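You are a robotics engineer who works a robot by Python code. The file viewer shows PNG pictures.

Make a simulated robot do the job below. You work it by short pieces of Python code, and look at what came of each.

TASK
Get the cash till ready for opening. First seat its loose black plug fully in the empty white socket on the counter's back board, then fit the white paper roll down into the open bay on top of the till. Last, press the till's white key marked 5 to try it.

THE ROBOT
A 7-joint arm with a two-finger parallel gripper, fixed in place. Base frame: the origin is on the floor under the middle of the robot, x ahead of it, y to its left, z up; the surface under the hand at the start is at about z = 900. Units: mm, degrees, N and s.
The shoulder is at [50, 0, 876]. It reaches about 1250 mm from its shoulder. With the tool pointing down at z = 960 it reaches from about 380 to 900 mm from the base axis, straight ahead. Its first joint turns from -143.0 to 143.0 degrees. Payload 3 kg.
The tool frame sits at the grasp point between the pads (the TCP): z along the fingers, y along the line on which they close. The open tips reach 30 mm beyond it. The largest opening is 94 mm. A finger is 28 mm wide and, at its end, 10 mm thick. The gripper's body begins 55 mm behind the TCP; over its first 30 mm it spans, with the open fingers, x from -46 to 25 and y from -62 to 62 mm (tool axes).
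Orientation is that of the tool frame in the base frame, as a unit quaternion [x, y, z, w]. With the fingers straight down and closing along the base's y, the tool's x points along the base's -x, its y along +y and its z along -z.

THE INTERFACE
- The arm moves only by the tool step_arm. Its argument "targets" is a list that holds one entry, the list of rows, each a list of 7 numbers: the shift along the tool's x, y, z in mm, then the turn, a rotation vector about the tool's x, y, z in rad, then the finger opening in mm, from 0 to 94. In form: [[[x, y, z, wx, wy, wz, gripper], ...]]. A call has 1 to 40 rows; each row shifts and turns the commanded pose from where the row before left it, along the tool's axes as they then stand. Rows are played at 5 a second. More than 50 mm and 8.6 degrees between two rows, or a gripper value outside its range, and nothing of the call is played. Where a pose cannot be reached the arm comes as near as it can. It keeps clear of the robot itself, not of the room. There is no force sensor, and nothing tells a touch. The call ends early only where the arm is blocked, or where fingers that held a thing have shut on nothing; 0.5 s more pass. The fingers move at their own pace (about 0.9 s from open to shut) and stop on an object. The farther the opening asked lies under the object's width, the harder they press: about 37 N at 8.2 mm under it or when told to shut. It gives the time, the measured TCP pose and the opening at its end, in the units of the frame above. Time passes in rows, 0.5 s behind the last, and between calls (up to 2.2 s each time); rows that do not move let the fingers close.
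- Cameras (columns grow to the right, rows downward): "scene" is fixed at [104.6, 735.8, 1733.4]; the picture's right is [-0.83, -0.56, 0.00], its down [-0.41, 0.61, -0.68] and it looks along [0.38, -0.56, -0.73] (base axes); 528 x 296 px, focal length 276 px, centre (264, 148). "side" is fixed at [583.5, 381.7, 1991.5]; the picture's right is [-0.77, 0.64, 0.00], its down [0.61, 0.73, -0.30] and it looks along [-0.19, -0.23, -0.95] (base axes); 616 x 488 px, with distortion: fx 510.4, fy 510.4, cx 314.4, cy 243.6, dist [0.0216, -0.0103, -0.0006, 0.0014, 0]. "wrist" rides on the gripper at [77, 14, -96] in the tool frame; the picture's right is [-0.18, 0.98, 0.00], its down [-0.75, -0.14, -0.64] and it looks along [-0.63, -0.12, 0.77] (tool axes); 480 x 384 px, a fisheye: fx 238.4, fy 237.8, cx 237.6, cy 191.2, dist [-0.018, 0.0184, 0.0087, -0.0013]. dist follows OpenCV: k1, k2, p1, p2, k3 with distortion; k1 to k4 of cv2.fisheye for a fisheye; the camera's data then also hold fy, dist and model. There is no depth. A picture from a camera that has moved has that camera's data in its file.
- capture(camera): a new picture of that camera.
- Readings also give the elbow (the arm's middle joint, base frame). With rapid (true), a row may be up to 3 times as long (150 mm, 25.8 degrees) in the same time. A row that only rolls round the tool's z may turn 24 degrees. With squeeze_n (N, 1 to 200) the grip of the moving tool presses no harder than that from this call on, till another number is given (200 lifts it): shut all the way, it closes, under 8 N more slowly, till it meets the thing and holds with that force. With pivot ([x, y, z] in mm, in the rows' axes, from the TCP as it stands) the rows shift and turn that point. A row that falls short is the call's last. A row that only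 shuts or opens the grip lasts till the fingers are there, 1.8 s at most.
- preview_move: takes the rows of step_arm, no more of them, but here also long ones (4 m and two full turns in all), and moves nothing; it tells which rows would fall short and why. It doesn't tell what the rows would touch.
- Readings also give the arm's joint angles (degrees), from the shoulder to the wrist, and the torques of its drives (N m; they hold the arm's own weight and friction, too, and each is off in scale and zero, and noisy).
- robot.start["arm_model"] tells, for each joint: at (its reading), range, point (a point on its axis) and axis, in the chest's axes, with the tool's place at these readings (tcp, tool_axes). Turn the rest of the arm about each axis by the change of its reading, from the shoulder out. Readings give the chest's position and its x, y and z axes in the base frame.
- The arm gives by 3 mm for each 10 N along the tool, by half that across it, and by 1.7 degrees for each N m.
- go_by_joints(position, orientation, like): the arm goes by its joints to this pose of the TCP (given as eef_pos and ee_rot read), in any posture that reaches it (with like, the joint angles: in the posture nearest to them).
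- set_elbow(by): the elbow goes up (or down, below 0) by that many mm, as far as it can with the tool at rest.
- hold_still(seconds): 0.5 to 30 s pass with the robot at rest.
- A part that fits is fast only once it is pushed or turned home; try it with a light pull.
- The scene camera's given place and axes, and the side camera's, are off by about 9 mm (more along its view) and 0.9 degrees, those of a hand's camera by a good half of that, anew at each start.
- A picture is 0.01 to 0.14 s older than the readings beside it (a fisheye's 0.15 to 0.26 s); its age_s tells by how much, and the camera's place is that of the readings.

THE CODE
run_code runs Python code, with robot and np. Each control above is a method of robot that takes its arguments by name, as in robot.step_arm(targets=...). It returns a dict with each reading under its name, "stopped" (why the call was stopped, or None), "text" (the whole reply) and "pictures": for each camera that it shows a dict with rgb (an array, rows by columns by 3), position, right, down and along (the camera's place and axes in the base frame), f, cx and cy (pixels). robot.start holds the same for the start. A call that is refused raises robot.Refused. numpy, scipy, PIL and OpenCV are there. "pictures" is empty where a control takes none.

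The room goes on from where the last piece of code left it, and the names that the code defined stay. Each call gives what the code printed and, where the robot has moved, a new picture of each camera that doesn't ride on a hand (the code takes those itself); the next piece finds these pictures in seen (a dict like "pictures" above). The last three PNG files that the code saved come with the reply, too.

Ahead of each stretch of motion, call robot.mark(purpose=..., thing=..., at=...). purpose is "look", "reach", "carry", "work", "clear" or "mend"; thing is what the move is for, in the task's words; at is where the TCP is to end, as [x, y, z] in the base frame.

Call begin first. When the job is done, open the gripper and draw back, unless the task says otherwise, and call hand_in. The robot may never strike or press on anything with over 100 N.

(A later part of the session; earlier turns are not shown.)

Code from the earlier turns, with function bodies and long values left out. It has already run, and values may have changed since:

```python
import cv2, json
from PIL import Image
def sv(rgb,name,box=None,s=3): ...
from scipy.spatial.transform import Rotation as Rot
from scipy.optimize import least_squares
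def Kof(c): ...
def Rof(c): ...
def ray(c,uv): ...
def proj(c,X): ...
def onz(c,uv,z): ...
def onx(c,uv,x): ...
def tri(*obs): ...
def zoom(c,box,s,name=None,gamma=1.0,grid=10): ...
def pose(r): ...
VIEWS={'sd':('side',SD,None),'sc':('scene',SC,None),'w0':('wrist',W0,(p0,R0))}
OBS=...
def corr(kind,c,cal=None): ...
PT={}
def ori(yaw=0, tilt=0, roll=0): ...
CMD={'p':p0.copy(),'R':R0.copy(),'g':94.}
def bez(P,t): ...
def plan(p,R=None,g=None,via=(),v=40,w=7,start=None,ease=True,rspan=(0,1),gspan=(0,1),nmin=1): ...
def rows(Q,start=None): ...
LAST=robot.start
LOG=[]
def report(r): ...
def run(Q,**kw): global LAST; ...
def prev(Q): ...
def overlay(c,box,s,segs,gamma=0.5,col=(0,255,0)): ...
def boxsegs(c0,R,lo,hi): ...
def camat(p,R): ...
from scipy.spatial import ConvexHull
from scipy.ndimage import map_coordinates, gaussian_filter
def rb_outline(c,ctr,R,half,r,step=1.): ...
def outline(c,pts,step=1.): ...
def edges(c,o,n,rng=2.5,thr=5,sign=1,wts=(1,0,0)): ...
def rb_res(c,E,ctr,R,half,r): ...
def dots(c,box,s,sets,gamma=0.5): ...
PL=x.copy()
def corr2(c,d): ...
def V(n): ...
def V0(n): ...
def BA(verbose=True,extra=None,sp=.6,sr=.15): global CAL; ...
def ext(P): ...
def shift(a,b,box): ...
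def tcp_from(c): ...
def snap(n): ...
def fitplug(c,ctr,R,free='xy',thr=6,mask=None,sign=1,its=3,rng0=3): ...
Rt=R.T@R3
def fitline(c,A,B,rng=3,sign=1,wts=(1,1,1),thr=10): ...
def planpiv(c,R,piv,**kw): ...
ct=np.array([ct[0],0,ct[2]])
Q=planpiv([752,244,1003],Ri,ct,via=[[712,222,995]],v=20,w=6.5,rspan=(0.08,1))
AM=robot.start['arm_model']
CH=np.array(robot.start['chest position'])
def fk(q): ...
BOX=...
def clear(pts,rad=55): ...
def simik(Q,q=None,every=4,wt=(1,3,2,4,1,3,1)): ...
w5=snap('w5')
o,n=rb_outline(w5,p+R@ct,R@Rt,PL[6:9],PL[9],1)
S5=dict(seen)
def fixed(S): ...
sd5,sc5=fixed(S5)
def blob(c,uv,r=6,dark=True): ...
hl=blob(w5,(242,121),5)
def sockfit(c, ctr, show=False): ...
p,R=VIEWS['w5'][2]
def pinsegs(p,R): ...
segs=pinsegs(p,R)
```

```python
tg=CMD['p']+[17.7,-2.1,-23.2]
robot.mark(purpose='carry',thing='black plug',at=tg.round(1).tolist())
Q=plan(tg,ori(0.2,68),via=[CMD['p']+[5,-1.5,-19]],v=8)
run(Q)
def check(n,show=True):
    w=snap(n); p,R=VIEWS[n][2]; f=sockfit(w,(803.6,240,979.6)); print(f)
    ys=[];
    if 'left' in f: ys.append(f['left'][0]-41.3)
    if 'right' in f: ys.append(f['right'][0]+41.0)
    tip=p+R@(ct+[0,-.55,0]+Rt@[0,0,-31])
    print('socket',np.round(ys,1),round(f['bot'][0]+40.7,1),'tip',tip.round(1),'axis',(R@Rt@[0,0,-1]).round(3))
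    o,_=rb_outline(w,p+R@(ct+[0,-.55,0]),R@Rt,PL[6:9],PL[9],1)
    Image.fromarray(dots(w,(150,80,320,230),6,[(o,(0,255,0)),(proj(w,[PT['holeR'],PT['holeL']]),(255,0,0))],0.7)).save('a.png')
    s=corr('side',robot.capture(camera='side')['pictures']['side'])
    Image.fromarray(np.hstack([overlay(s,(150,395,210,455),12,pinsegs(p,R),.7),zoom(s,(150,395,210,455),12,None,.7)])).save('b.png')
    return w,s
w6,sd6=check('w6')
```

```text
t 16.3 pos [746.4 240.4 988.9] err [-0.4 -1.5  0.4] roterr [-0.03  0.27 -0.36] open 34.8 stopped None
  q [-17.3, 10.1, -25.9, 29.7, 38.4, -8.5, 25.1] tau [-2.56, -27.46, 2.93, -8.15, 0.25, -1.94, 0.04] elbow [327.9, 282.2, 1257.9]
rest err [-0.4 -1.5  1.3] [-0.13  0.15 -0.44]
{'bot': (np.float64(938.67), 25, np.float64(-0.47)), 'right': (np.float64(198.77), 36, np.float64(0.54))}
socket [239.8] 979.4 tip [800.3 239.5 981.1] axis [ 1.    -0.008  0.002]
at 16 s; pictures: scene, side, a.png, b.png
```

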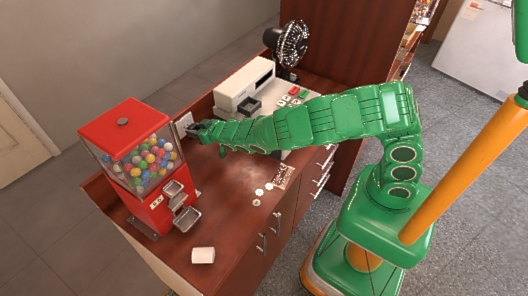

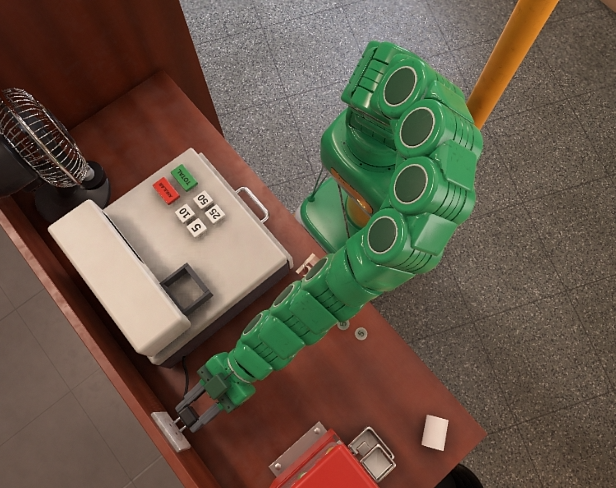

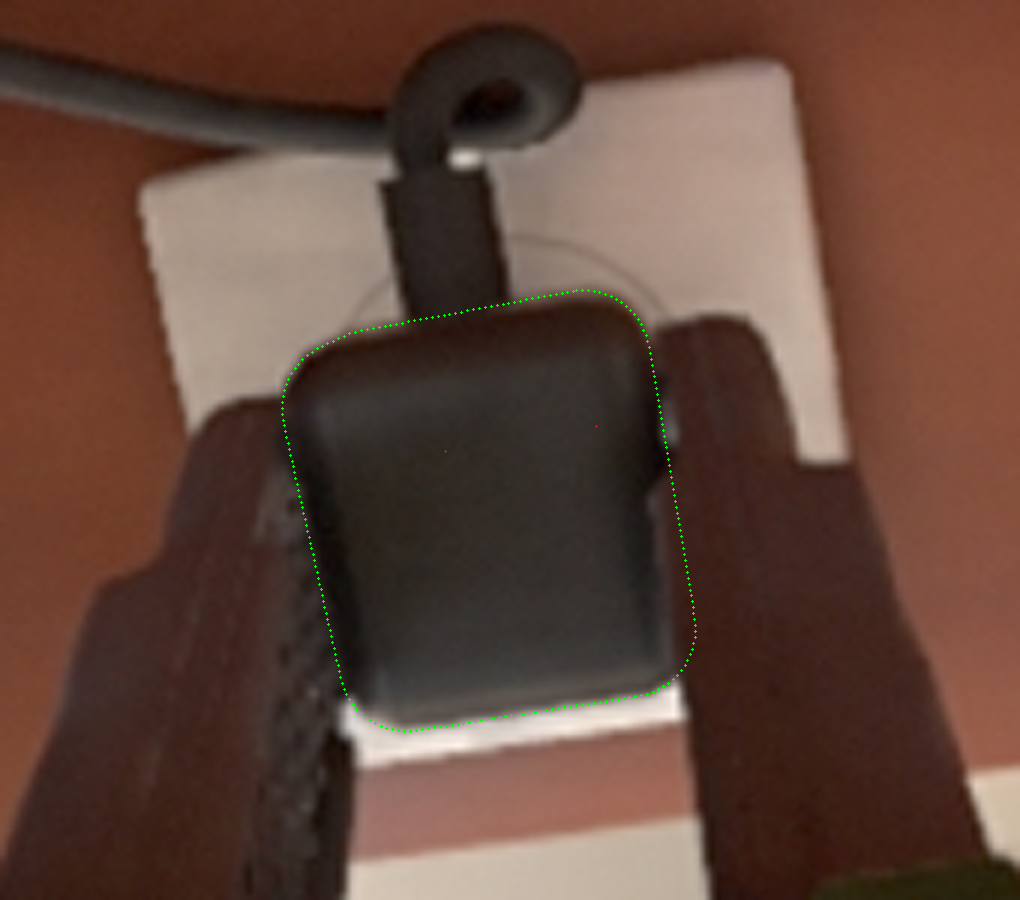

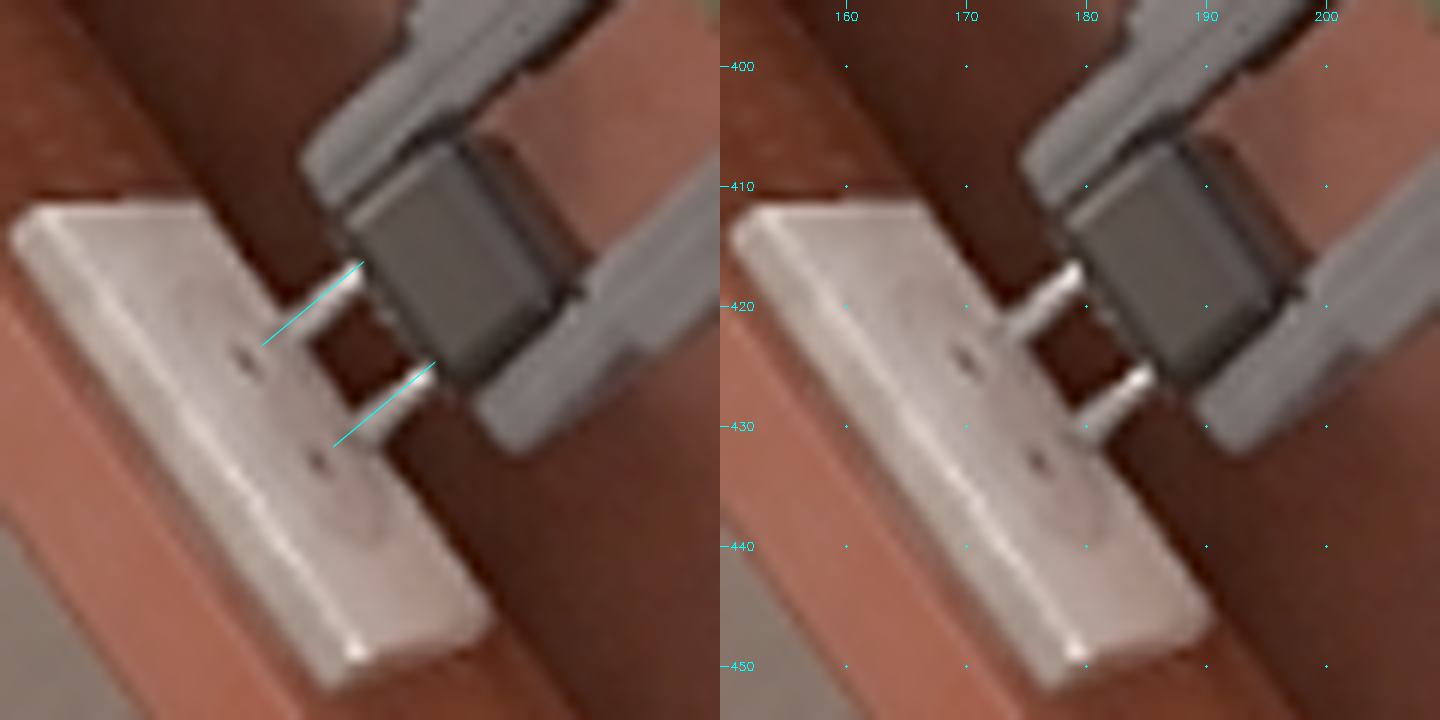

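```python
def sockfit(c,ctr,show=False):
    out={}; x,y,z=ctr
    for nm,A,B in (('bot',(x,y-36,z-41),(x,y+36,z-41)),('left',(x,y+41,z-36),(x,y+41,z+5)),('right',(x,y-41,z-12),(x,y-41,z-36)),('top',(x,y+10,z+41),(x,y-20,z+41))):
        e=fitline(c,A,B,5,-1,(0,1,0),8)
        if len(e)>5:
            X=onx(c,e,x); j=2 if nm in('bot','top') else 1; m=np.abs(X[:,j]-np.median(X[:,j]))<.7; X=X[m]
            if len(X)>4: out[nm]=(round(float(np.median(X[:,j])),2),len(X),round(float(np.degrees(np.polyfit(X[:,3-j],X[:,j],1)[0])),2))
    return out
def ring(c,r=25,fix=None):
    a=np.radians(np.arange(0,360,3)); rr=np.arange(r-3,r+3,.1); img=gaussian_filter(c['rgb'].astype(float).sum(2),.5); P=[]
    for t in a:
        X=np.c_[np.full(len(rr),803.6),239.7+rr*np.cos(t),979.8+rr*np.sin(t)]; u=proj(c,X); v=map_coordinates(img,[u[:,1],u[:,0]],order=3); k=v.argmin()
        if 12<k<len(rr)-12 and v.min()>.6*v.max() and min(v[k-12],v[k+12])-v[k]>15 and v.max()>300: P.append(X[k,1:])
    P=np.array(P); s=least_squares(lambda x:np.linalg.norm(P-x[:2],axis=1)-(fix or x[2]),[240,980,r],loss='soft_l1',f_scale=.2); return s.x.round(2),len(P)
print(sockfit(w5,(803.6,240,979.6)),ring(w5)); r5=ring(w5)[0][2]
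print(sockfit(w6,(803.6,240,979.6)),ring(w6,fix=r5))
p,R=VIEWS['w6'][2]
m=lambda E:((E[:,1]<142)&(E[:,0]>202)&(E[:,0]<256))|((E[:,1]>193)&(E[:,0]>212)&(E[:,0]<258))
c6,R6,E6=fitplug(w6,p+R@(ct+[0,-.55,0]),R@Rt,'xyr',thr=15,mask=m); print(c6,c6+R6@[0,0,-31])
```

```text
{'bot': (939.38, 59, -0.15), 'left': (280.84, 60, 0.04), 'right': (198.65, 58, -0.63)} (array([239.45, 980.07,  24.38]), 45)
{'bot': (938.75, 31, -0.62), 'left': (279.29, 60, 0.07), 'right': (198.76, 60, 0.59), 'top': (1019.0, 60, -0.09)} (array([239.  , 979.23,  25.  ]), 7)
fit [ 0.37  0.03  0.   -0.   -0.    0.97] 84 0.34
[769.29006114 240.05881915 981.13350552] [800.28941047 239.90145067 981.25830813]
at 16 s; pictures: none, as the robot has not moved
```

```python
w7=snap('w7'); print(shift(w6,w7,(250,85,300,130)),sockfit(w7,(803.6,240,979.6)))
def rect(c,x=803.6,s=7):
    yy,zz=np.meshgrid(np.arange(290,190,-1/s),np.arange(1030,930,-1/s)); u=proj(c,np.c_[np.full(yy.size,x),yy.ravel(),zz.ravel()]).astype(np.float32).reshape(*yy.shape,2)
    a=cv2.remap(c['rgb'],u[...,0],u[...,1],cv2.INTER_CUBIC)
    for y in (199,240,281): cv2.line(a,(int((290-y)*s),0),(int((290-y)*s),100*s),(0,255,0),1)
    for z in (939,980,1021): cv2.line(a,(0,int((1030-z)*s)),(100*s,int((1030-z)*s)),(0,255,0),1)
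    return a
Image.fromarray(np.hstack([rect(w5),rect(w7)])).save('a.png'); print(w5['position'],w7['position'])
```

```text
rest err [-0.4 -1.5  1.3] [-0.13  0.15 -0.44]
[-0.0076937  -0.00300713] {'bot': (938.75, 31, -0.62), 'left': (279.3, 60, 0.08), 'right': (198.76, 60, 0.59), 'top': (1018.99, 60, -0.05)}
[611.46981863 259.11553518 977.42807681] [630.46507074 256.72107235 954.73763567]
at 16 s; pictures: a.png
```

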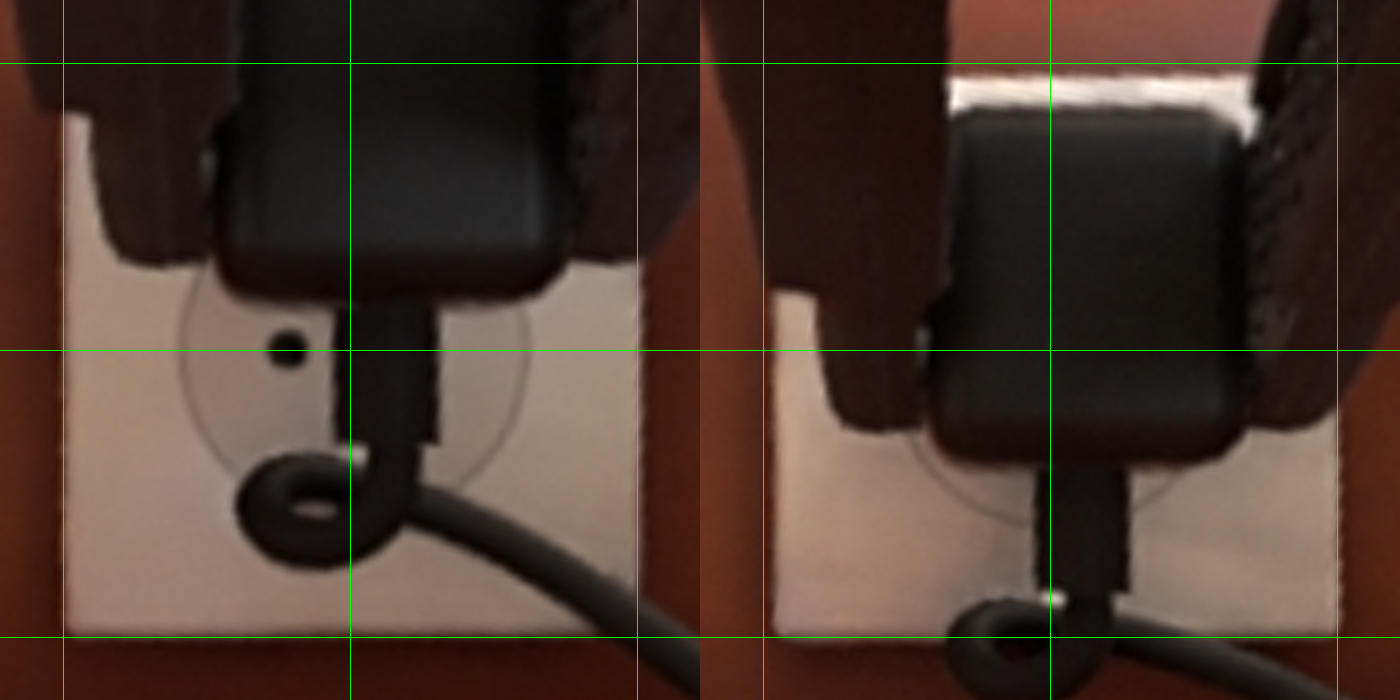

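```python
b=CMD['p']+[0,-0.8,-1.6]
robot.mark(purpose='work',thing='black plug into the white socket',at=(b+[25,0,0]).round(1).tolist())
Q=[dict(CMD,p=b+[dx,0,0]) for dx in (0.7,2,4,6.5,9,12)]
run(Q)
w8,sd8=check('w8')
```

```text
t 17.9 pos [757.4 241.  988.6] err [-1.4 -0.1  1.7] roterr [-0.06 -0.08 -0.52] open 34.8 stopped None
  q [-15.4, 10.4, -26.7, 29.1, 39.7, -8.2, 24.4] tau [-4.16, -16.42, 3.6, -10.68, -0.15, -1.95, -0.05] elbow [334.8, 284.6, 1255.2]
rest err [-1.  -0.1  1.8] [-0.22 -0.16 -0.67]
{'bot': (938.84, 34, -0.32), 'left': (280.73, 60, -0.17), 'right': (200.21, 60, 0.15), 'top': (1019.32, 60, -0.33)}
socket [239.4 241.2] 979.5 tip [811.8 239.8 980.3] axis [ 1.    -0.012  0.008]
at 18 s; pictures: scene, side, a.png, b.png
```

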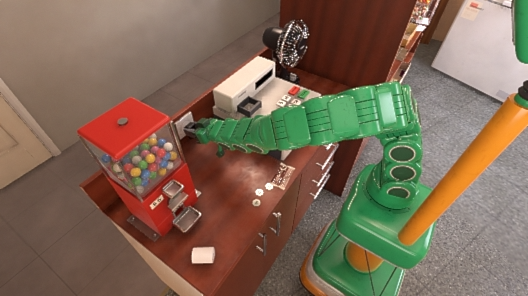

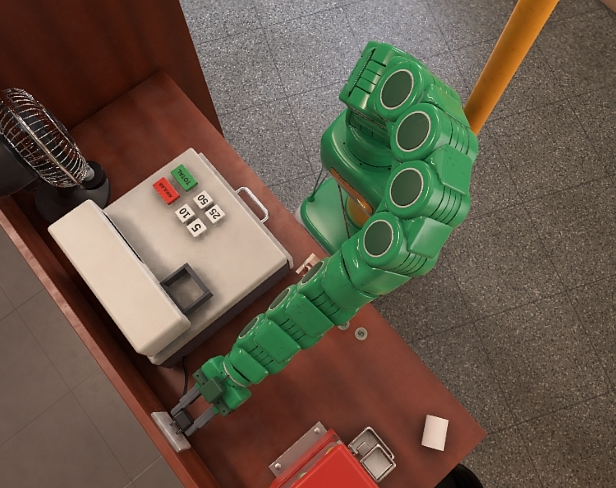

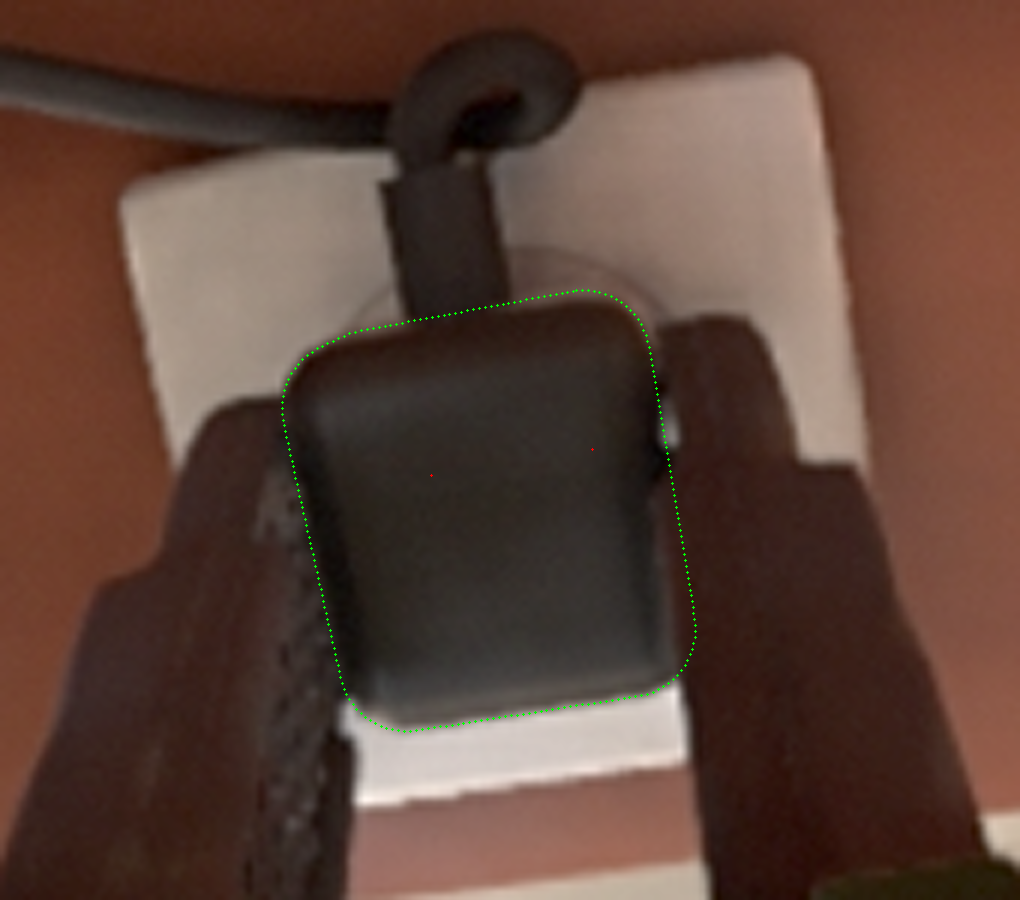

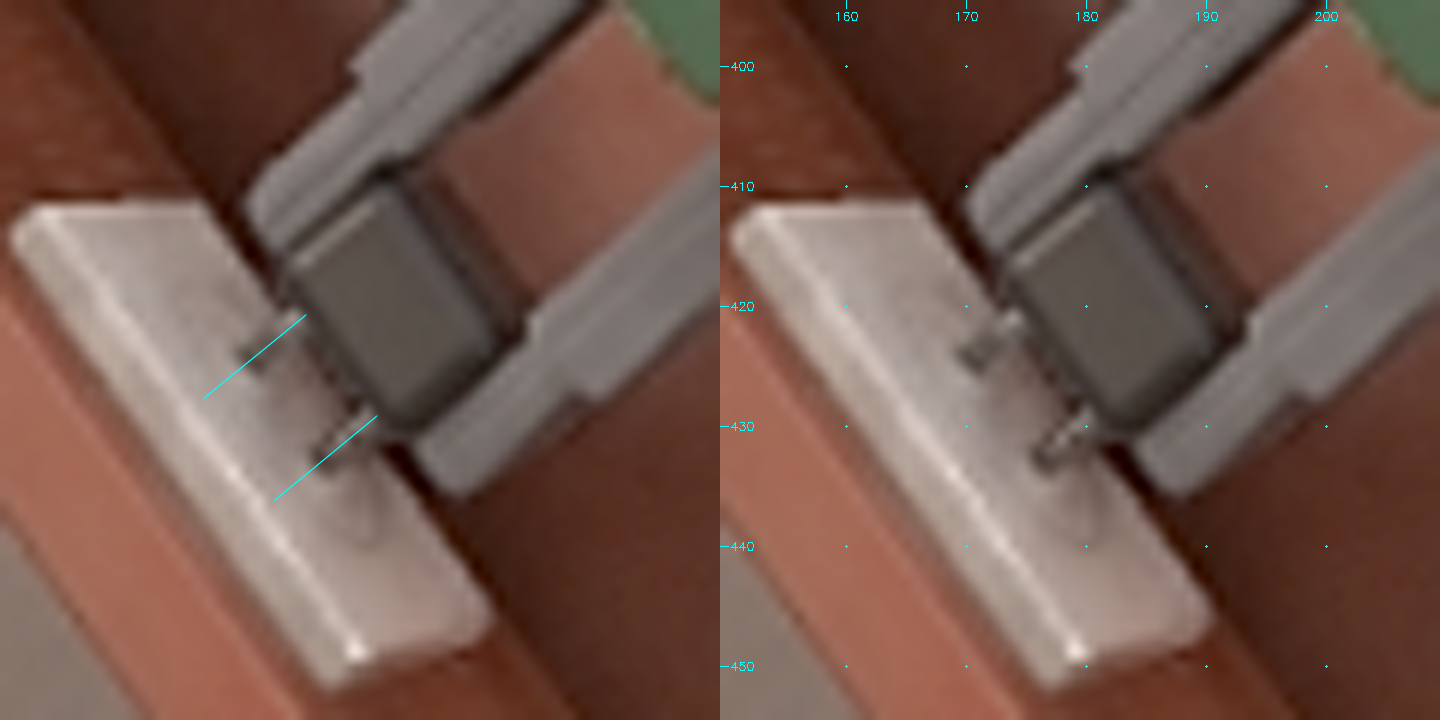

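```python
Q=[dict(CMD,p=b+[dx,0,dz]) for dx,dz in ((15,0),(19,0),(23,0),(27,-.3),(30,-.6),(33,-1),(34,-1.1))]
run(Q)
w9,sd9=check('w9')
print(shift(w8,w9,(205,125,255,200)))
```

```text
t 19.4 pos [770.6 239.8 987. ] err [-10.2  -1.3   1.2] roterr [-0.1   0.02 -0.26] open 34.8 stopped None
  q [-13.1, 10.7, -27.0, 28.3, 39.6, -7.8, 23.3] tau [6.44, -17.91, 8.1, -22.01, 0.12, -6.47, 0.09] elbow [344.7, 278.8, 1251.8]
rest err [-10.8  -0.7   4. ] [-0.26 -0.08 -0.46]
{'bot': (939.83, 36, -0.23), 'left': (280.94, 60, -0.01), 'right': (199.43, 60, 0.43), 'top': (1021.28, 60, -0.05)}
socket [239.6 240.4] 980.5 tip [824.  239.5 981.3] axis [ 1.    -0.008  0.006]
[-0.70387423 -0.02851558]
at 19 s; pictures: scene, side, a.png, b.png
```

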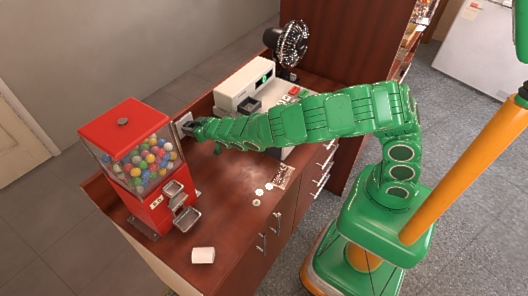

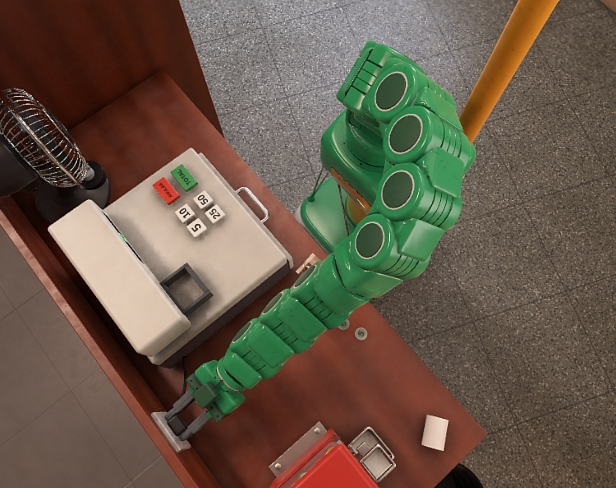

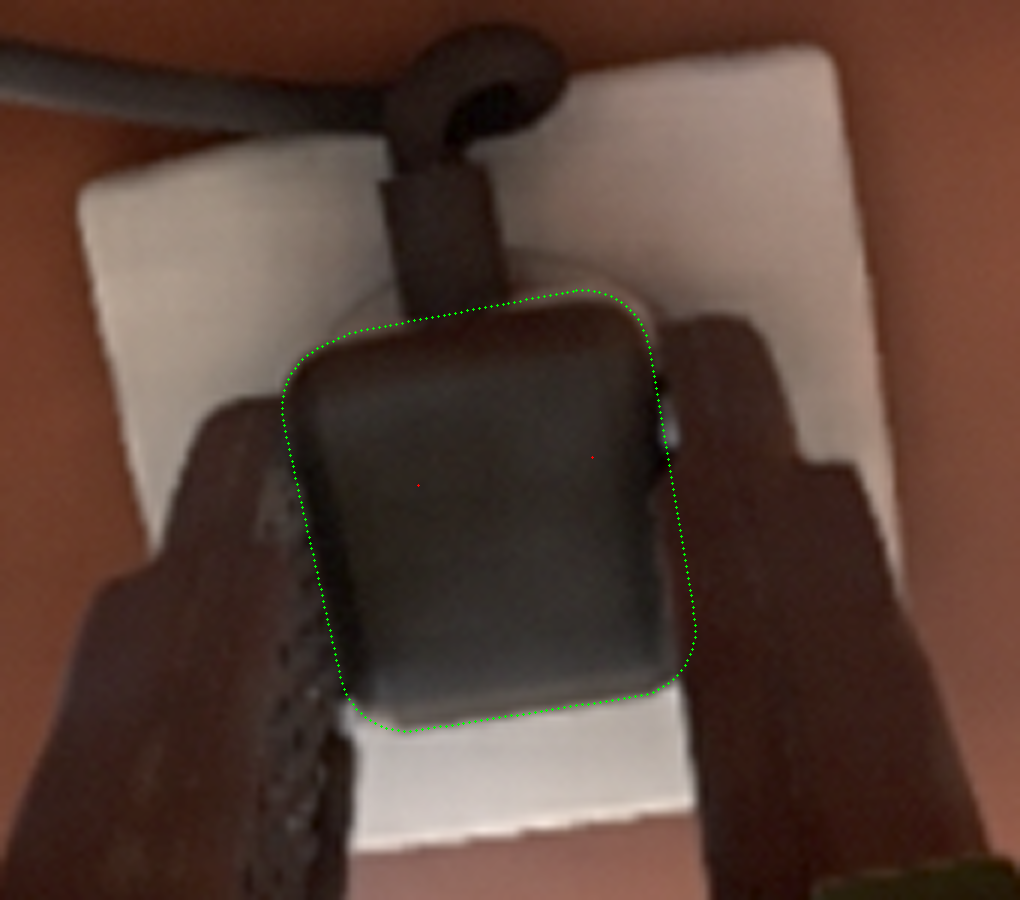

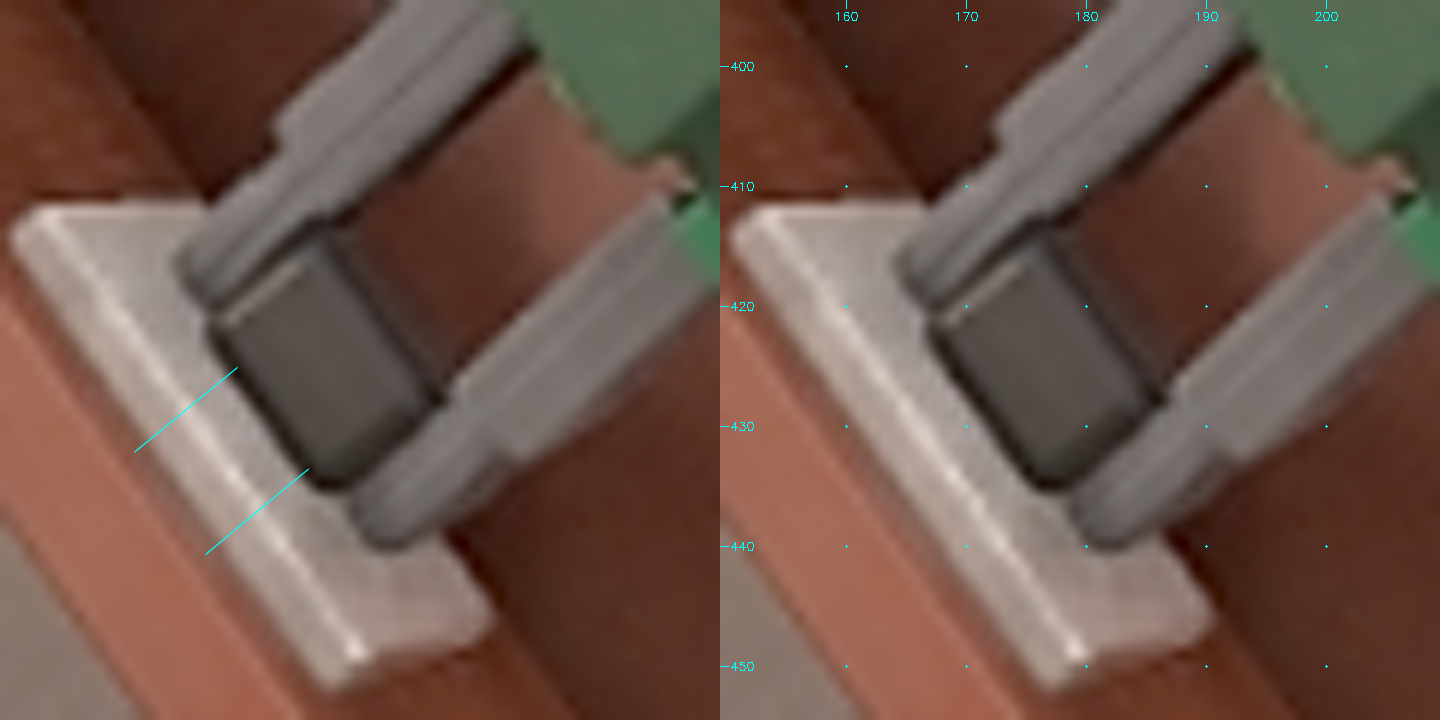

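```python
robot.mark(purpose='work',thing='black plug (light pull to check it holds)',at=(b+[23.5,0,0]).round(1).tolist())
Q=[dict(CMD,p=b+[dx,0,dz]) for dx,dz in ((30,-.6),(25,0),(23,0),(22,0))]
run(Q)
w10,sd10=check('w10')
print('plug shift in side px',shift(sd9,sd10,(165,415,184,436)),'in wrist',shift(w9,w10,(205,125,255,200)))
zoom(robot.capture(camera='scene')['pictures']['scene'],(165,50,295,160),8,'c.png',.8)
```

```text
t 20.3 pos [770.6 239.8 986.8] err [ 1.8 -1.3 -0.1] roterr [-0.09 -0.4  -0.26] open 34.8 stopped None
  q [-13.2, 10.7, -27.0, 28.3, 39.7, -8.0, 23.3] tau [-9.05, -6.04, 1.5, -1.09, -0.21, 3.64, 0.01] elbow [341.7, 274.5, 1252.4]
rest err [ 1.2 -0.4  2.7] [-0.07 -0.23 -0.46]
{'bot': (940.06, 36, -0.22), 'left': (281.38, 60, 0.0), 'right': (199.71, 60, -0.11), 'top': (1021.59, 60, 0.07)}
socket [240.1 240.7] 980.8 tip [824.  239.8 981.2] axis [ 1.    -0.008  0.009]
plug shift in side px [0.02445358 0.03021429] in wrist [0.05780064 0.14815077]
at 20 s; pictures: scene, side, a.png, b.png, c.png
```

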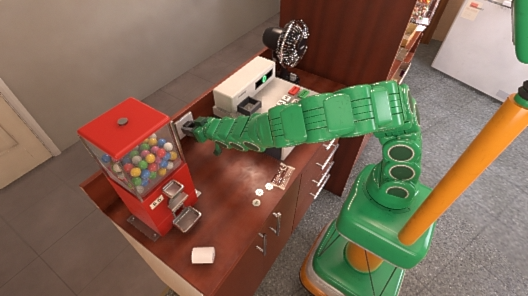

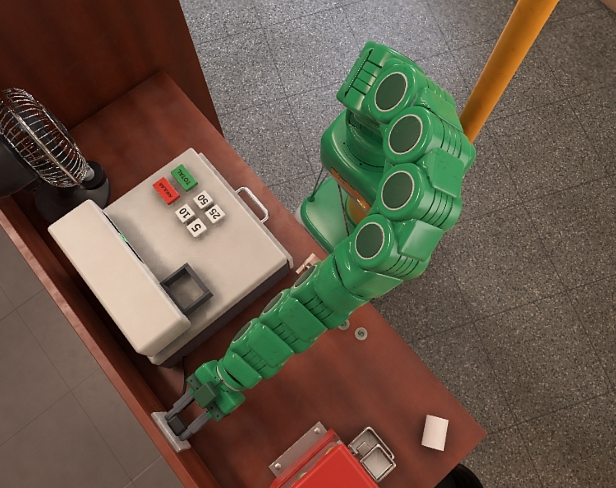

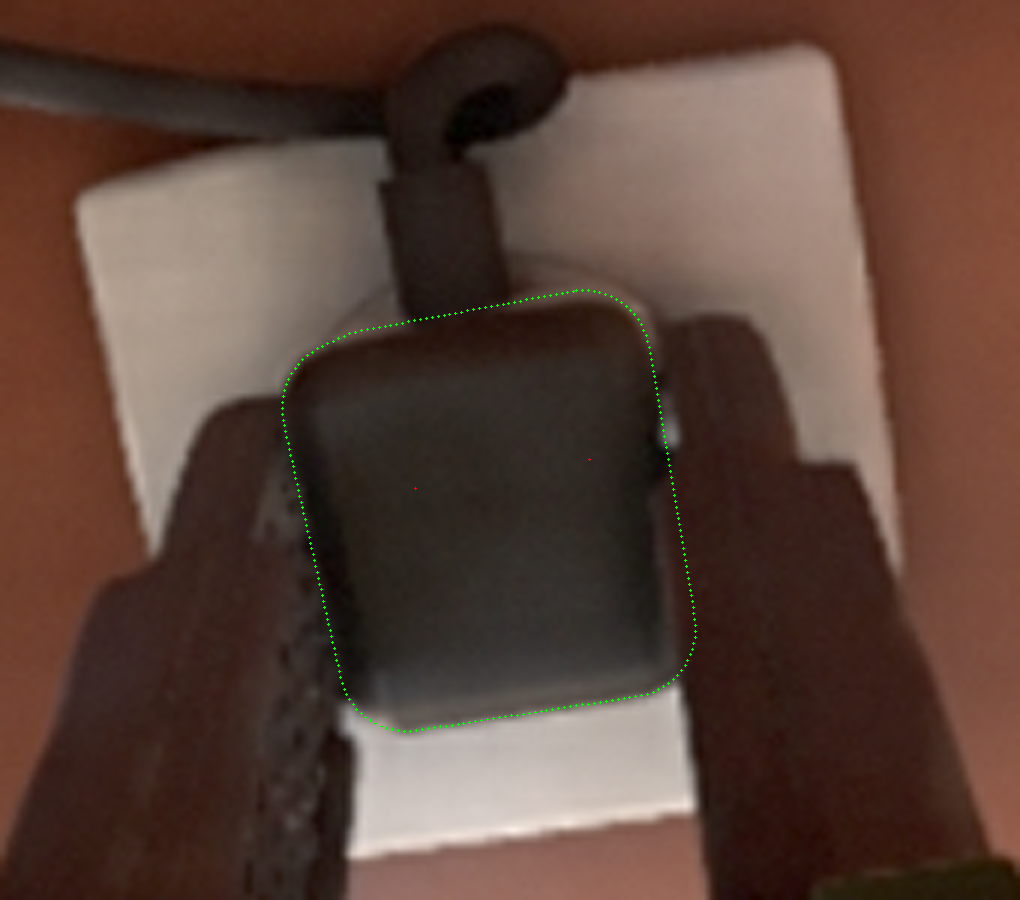

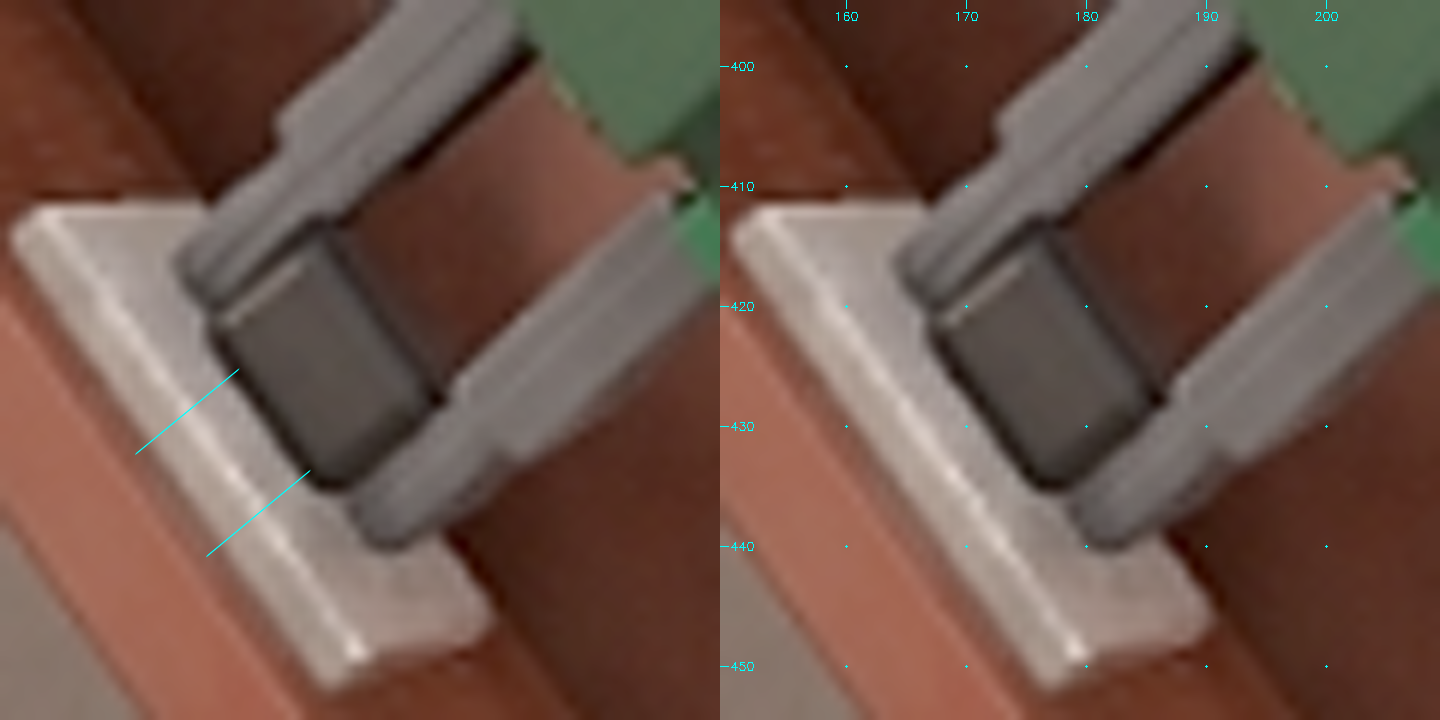

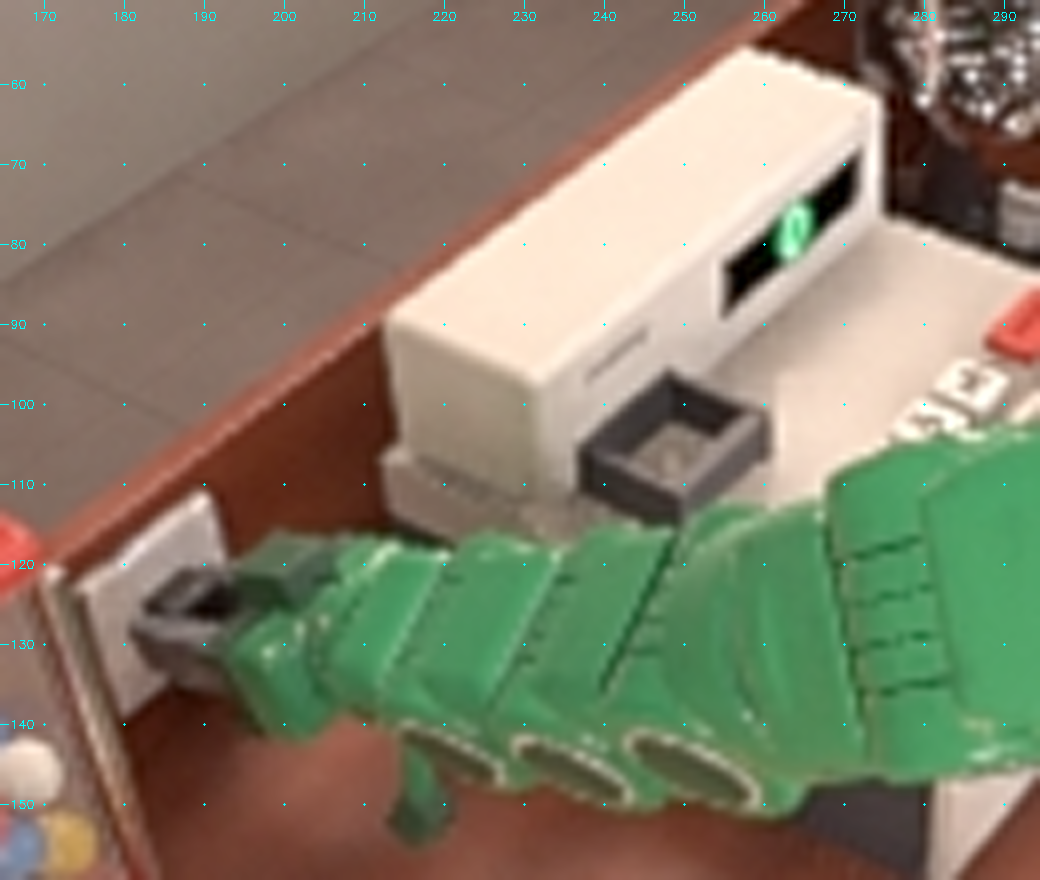

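```python
BA(verbose=('plug','holeR','holeL','k5','bayFR','bayFL','bayBR','bayBL','bayFLb'),extra=ext,sp=.8)
sd,sc,w0,w1=[V(k) for k in ('sd','sc','w0','w1')]
TH=np.radians(np.arange(0,360,4))
def cylpts(c,ax,r,h):
    ax=np.array(ax)/np.linalg.norm(ax); a=np.cross(ax,[0,0,1.]); a/=np.linalg.norm(a); b_=np.cross(ax,a)
    ringp=r*(np.cos(TH)[:,None]*a+np.sin(TH)[:,None]*b_); return np.vstack([c+ringp+ax*h*t for t in (-1,-.5,0,.5,1)])
def hullres(c,E,pts):
    h=ConvexHull(proj(c,pts)); return (E@h.equations[:,:2].T+h.equations[:,2]).max(1)
X,e=tri((sd,(434.5,432)),(sc,(202.8,255))); print(X,e)
A,B=onz(sd,(437,416.7),923),onz(sd,(432,447.2),923); print(A,B)
def cyl(x): return cylpts(x[:3],[np.cos(np.radians(x[3])),np.sin(np.radians(x[3])),0],x[4],x[5])
x=np.r_[X,np.degrees(np.arctan2(*(B-A)[[1,0]])),23,29]
def njac(f,h=.02): return lambda x:np.array([(f(x+e)-f(x-e))/(2*h) for e in np.eye(len(x))*h]).T
cs=[sd,sc]
for it in range(3):
    Es=[edges(c,*outline(c,cyl(x)),2.5,15,-1,(0,1,0)) for c in cs]
    f=lambda x:np.concatenate([hullres(c,E,cyl(x)) for c,E in zip(cs,Es)])
    s=least_squares(f,x,njac(f),loss='soft_l1',f_scale=.3); x=s.x; print(x.round(1),np.std(s.fun))
RL=x.copy()
print('bay inner w1',onz(w1,np.array([(28.7,213.8),(15.7,233.8),(53.7,255.6),(74,241.3)]),1048.5).round(1))
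print('bay inner w0',onz(w0,np.array([(325.6,114.4),(363,110.5),(361,138.5)]),1048.5).round(1),'floor',onz(w0,np.array([(355,130.3),(356,111.3),(331,133)]),1019).round(1))
Image.fromarray(np.hstack([dots(sd,(405,402,465,462),10,[(outline(sd,cyl(x))[0],(0,255,0))],1),dots(sc,(183,235,223,275),15,[(outline(sc,cyl(x))[0],(0,255,0))],1)])).save('a.png')
def rectz(c,z,x0,x1,y0,y1,s=7,gamma=.6):
    yy,xx=np.meshgrid(np.arange(y1,y0,-1/s),np.arange(x1,x0,-1/s)); u=proj(c,np.c_[xx.ravel(),yy.ravel(),np.full(yy.size,z)]).astype(np.float32).reshape(*yy.shape,2)
    a=cv2.remap(((c['rgb']/255.)**gamma*255).astype(np.uint8),u[...,0],u[...,1],cv2.INTER_CUBIC)
    for y in range(int(y0//10+1)*10,int(y1),10):
        cv2.putText(a,str(y),(int((y1-y)*s)-8,12),0,.4,(0,255,255),1)
        for x in range(int(x0//10+1)*10,int(x1),10):
            cv2.circle(a,(int((y1-y)*s),int((x1-x)*s)),1,(0,255,255),-1); cv2.putText(a,str(x),(2,int((x1-x)*s)+4),0,.4,(0,255,255),1)
    return a
Image.fromarray(np.hstack([rectz(c,1048.5,585,675,15,105,5.5) for c in (sd,w0,w1)])).save('b.png')
```

```text
{'side': array([ 0.46, -0.94,  9.89, -0.31, -0.09, -0.15]), 'scene': array([-2.48, -0.05, 25.76,  0.51, -0.17,  0.09]), 'wrist': array([ 1.89, -0.94,  1.53,  0.12, -0.33, -0.36])} [0.55 0.56 0.7  0.19 0.17 0.15] 27.59729999451307
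{'w0': array([ 0.13,  0.52, -0.28,  0.06, -0.03, -0.04]), 'w1': array([-2.14, -0.01, -0.14,  0.01,  0.15, -0.04]), 'w2': array([ 0.27, -0.14, -0.35, -0.02, -0.03, -0.01]), 'w3': array([ 0.56, -0.31, -0.06, -0.03, -0.06, -0.01]), 'w4': array([ 0., -0.,  0., -0.,  0.,  0.]), 'w5': array([-0.01, -0.29, -0.09, -0.04,  0.  ,  0.  ]), 'w6': array([ 0.,  0., -0., -0.,  0., -0.]), 'w7': array([ 0.,  0., -0., -0.,  0., -0.]), 'w8': array([-0.,  0., -0.,  0.,  0.,  0.]), 'w9': array([-0., -0.,  0.,  0., -0.,  0.]), 'w10': array([-0.,  0.,  0., -0., -0., -0.])}
holeR [803.5 230.  979.7] [0.8 0.7 0.8] {'sd': (-0.0, -0.0), 'sc': (0.2, 0.1), 'w0': (-0.1, -0.0), 'w1': (0.1, 0.1)}
holeL [803.4 249.  979.7] [0.8 0.7 0.8] {'sd': (-0.0, -0.1), 'sc': (0.2, 0.0), 'w0': (0.1, -0.1), 'w2': (0.1, 0.0), 'w5': (-0.0, -0.0)}
k5 [ 540.   -31.1 1032.3] [0.8 0.8 1.4] {'sd': (-0.0, -0.1), 'sc': (0.0, 0.2), 'w0': (0.0, 0.0)}
bayFR [ 596.8   22.6 1048.9] [0.7 0.9 0.8] {'sd': (-0.0, 0.1), 'sc': (0.3, -0.1), 'w1': (0.1, -0.1)}
bayFL [ 597.    96.6 1048.9] [0.6 0.8 0.8] {'sc': (-0.0, 0.4), 'w0': (0.1, -0.2), 'w1': (-0.0, 0.3)}
bayBR [ 659.7   22.4 1049. ] [0.8 0.9 0.8] {'sd': (-0.1, 0.1), 'sc': (-0.3, -0.5), 'w1': (-0.1, -0.3)}
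bayBL [ 659.5   97.5 1048.9] [0.7 0.8 0.8] {'sc': (-0.4, -0.1), 'w0': (0.0, 0.4), 'w1': (-0.2, -0.2)}
bayFLb [ 596.9   96.7 1019.9] [0.7 0.8 0.8] {'w1': (-0.1, 0.0), 'sd': (-0.0, 0.0), 'sc': (-0.1, 0.6), 'w0': (-0.1, 0.1)}
plug [716.9 220.4 930.5] [0.7 0.7 1. ] {'sd': (0.1, 0.0), 'w0': (-0.0, 0.2), 'w1': (-0.2, 0.1), 'w2': (-0.0, -0.1), 'w3': (0.1, -0.0)}
tool [[0.2, -0.1], [0.4, 0.8], [-0.4, -0.1], [-0.3, -0.2], [0.8, -0.5], [1.4, 0.5], [-1.2, 0.0]] [[0.3, 0.3], [0.7, -0.8], [-0.4, -1.0], [-0.2, -0.6]]
[430.8 565.  919.4] [array([0. , 0.1]), array([ 0.1, -0. ])]
[407.69228906 547.27113856 923.        ] [454.09526267 580.68814499 923.        ]
[430.9 564.8 920.8  35.3  21.1  28.6] 0.17134887256404288
[431.  564.8 920.8  35.2  21.1  28.6] 0.1745917967133855
[430.9 564.8 920.8  35.2  21.1  28.6] 0.17700603651299182
bay inner w1 [[ 606.7   89.2 1048.5]
 [ 606.8   25.6 1048.5]
 [ 654.3   26.9 1048.5]
 [ 653.4   90.8 1048.5]]
bay inner w0 [[ 606.7   27.7 1048.5]
 [ 605.8   90.1 1048.5]
 [ 655.1   90.6 1048.5]] floor [[ 655.1   92.9 1019. ]
 [ 619.4   92.6 1019. ]
 [ 655.3   47.4 1019. ]]
at 20 s; pictures: a.png, b.png
```

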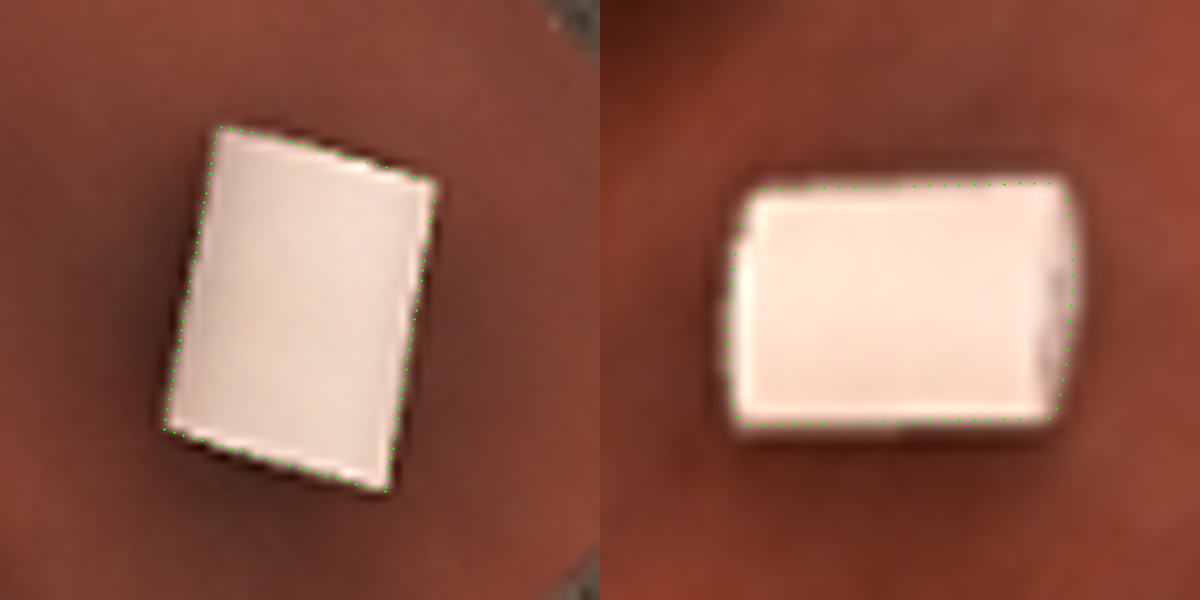

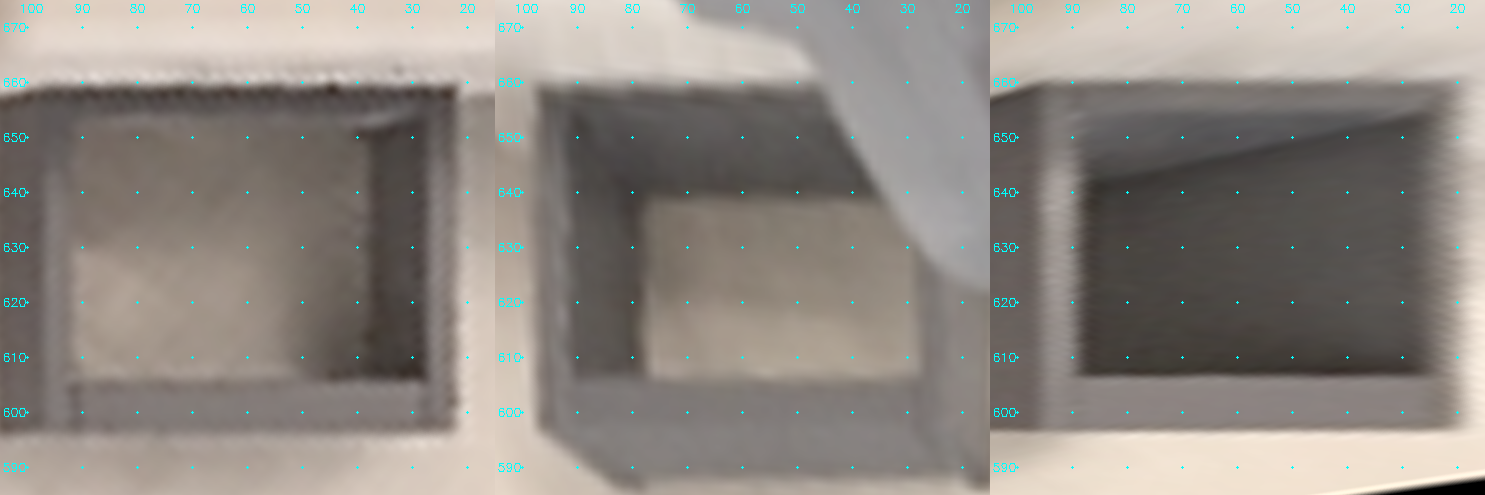

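```python
print('tray',tri((sd,(368.5,426)),(sc,(201,214))),tri((sd,(378,443.5)),(sc,(183,186))),tri((sd,(395.5,465)),(sc,(172,197.5))))
BOX['gumtray']=([505,465,900],[580,560,1110]); BOX['plug']=([778,222,930],[815,258,1000])
def handpts(q):
    g=q['g']/2
    P=[[x,s*(g+t),z] for x in(-14,14) for s in(-1,1) for t,z in((0,30),(10,30),(16,0),(0,0),(16,-50))]+[[x,y,z] for x in(-46,28) for y in(-62,0,62) for z in(-55,-120)]+[[x,y,z] for x in(70,108) for y in(0,35) for z in(-88,-130)]
    return q['p']+np.array(P)@q['R'].T
def handclear(Q):
    P=np.vstack([handpts(q) for q in Q]); o={k:np.linalg.norm(P-np.clip(P,lo,hi),axis=1).min() for k,(lo,hi) in BOX.items()}
    return {k:int(v) for k,v in o.items() if v<90}
pn=b+[23.6,-0.3,0.5]
Q1=[dict(CMD,p=pn),dict(CMD,p=pn,g=52.)]
Rr=ori(RL[3]-90,0); pre=np.array([RL[0],RL[1],1015.])
Q2=plan(pre,Rr,80,via=[[560,240,1040],[425,260,1090],[425,555,1080]],v=42,w=7,start=Q1[-1],rspan=(0.08,.9),gspan=(0,.5))
for q in Q2: print(q['p'].round())
print(handclear(Q2)); simik(Q2,every=3); prev(Q1+Q2)
```

```text
tray (array([521.7, 473. , 925.9]), [array([-0. , -0.3]), array([-0.2,  0. ])]) (array([ 537. ,  488.5, 1087.9]), [array([-0. , -0.2]), array([-0.1,  0. ])]) (array([ 536.8,  530.4, 1085.2]), [array([-0.1, -0.5]), array([-0.3,  0.1])])
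[761. 241. 990.]
[742. 241. 995.]
[ 715.  241. 1002.]
[ 678.  244. 1012.]
[ 641.  248. 1022.]
[ 605.  256. 1032.]
[ 570.  269. 1042.]
[ 537.  287. 1051.]
[ 508.  312. 1058.]
[ 484.  341. 1063.]
[ 465.  374. 1066.]
[ 451.  410. 1066.]
[ 441.  447. 1064.]
[ 434.  484. 1058.]
[ 430.  521. 1049.]
[ 429.  547. 1037.]
[ 430.  561. 1024.]
[ 431.  565. 1015.]
{'till': 48, 'bay': 80, 'hump': 58, 'gum': 69, 'gumtray': 0, 'board': 19, 'counter': 22, 'plug': 7}
0 [-15.  10. -26.  29.  38.  -8.  25.] elbow [ 338.  281. 1257.] miss 0.0 {'till': 57, 'bay': 87, 'hump': 67, 'counter': 85}
3 [-26.   7. -25.  32.  39.  -5.  29.] elbow [ 264.  294. 1300.] miss 0.0 {'till': 78}
6 [-31.   3. -29.  31.  43.   7.  42.] elbow [ 165.  302. 1341.] miss 0.0 {}
9 [-30.   2. -29.  26.  39.  18.  62.] elbow [ 132.  309. 1375.] miss 0.0 {}
12 [-26.   6. -25.  20.  38.  25.  84.] elbow [ 182.  328. 1393.] miss 0.0 {'gumtray': 69}
15 [-25.  11. -22.  14.  36.  28. 102.] elbow [ 257.  358. 1369.] miss 0.0 {'gumtray': 42}
17 [-26.  12. -22.  14.  35.  27. 105.] elbow [ 268.  370. 1351.] miss 0.0 {'gumtray': 29}
20 every row is in reach
at 20 s; pictures: scene, side
```

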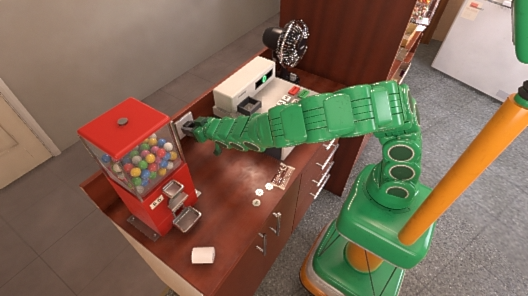

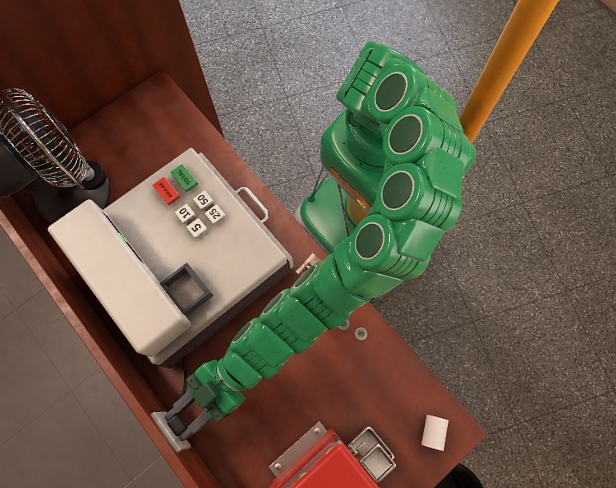

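```python
BOX['gumtray']=([521,470,900],[580,550,1090])
print(handclear(Q2))
robot.mark(purpose='clear',thing='black plug',at=Q2[3]['p'].round(1).tolist())
Qa=plan([690,242,1008],ori(-2,65),64,start=Q1[-1],v=30)
run(Q1+Qa)
w11=snap('w11')
Q2=plan(pre,Rr,80,via=[[560,245,1050],[420,280,1090],[425,555,1080]],v=44,w=7.5,rspan=(0,.9),gspan=(0,.5))
hc=handclear(Q2); print(hc); assert min(hc.values())>8
robot.mark(purpose='reach',thing='white paper roll',at=[RL[0],RL[1],961])
run(Q2)
w12=snap('w12')
sv(w11['rgb'],'a.png',s=2); sv(w12['rgb'],'b.png',s=2)
Image.fromarray(dots(w12,(170,70,300,180),8,[(outline(w12,cyl(RL))[0],(0,255,0))],1)).save('c.png')
```

```text
{'till': 48, 'bay': 80, 'hump': 58, 'gum': 69, 'gumtray': 14, 'board': 19, 'counter': 22, 'plug': 7}
t 22.3 pos [ 690.6  241.8 1007.3] err [ 0.6 -0.2 -0.7] roterr [0.15 0.06 0.06] open 64.9 stopped None
  q [-25.0, 8.1, -24.9, 31.9, 39.0, -7.0, 26.5] tau [0.05, -20.88, 2.54, -1.16, 0.33, -0.59, -0.05] elbow [273.9, 293.2, 1285.1]
rest err [ 1.6 -1.1  1. ] [-0.04  0.05 -0.06]
{'till': 53, 'bay': 85, 'hump': 62, 'gum': 70, 'gumtray': 14, 'counter': 53, 'plug': 64}
t 26.6 pos [ 431.2  564.8 1015.8] err [0.3 0.  0.8] roterr [ 0.1  -0.05 -0.15] open 81.1 stopped None
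  q [-29.0, 12.2, -20.1, 14.1, 31.7, 26.9, 105.0] tau [-1.23, -23.43, 8.61, -3.63, 0.05, 0.18, -0.06] elbow [270.2, 369.1, 1355.9]
rest err [0.4 0.9 0. ] [ 0.12  0.18 -0.07]
at 27 s; pictures: scene, side, a.png, b.png, c.png
```

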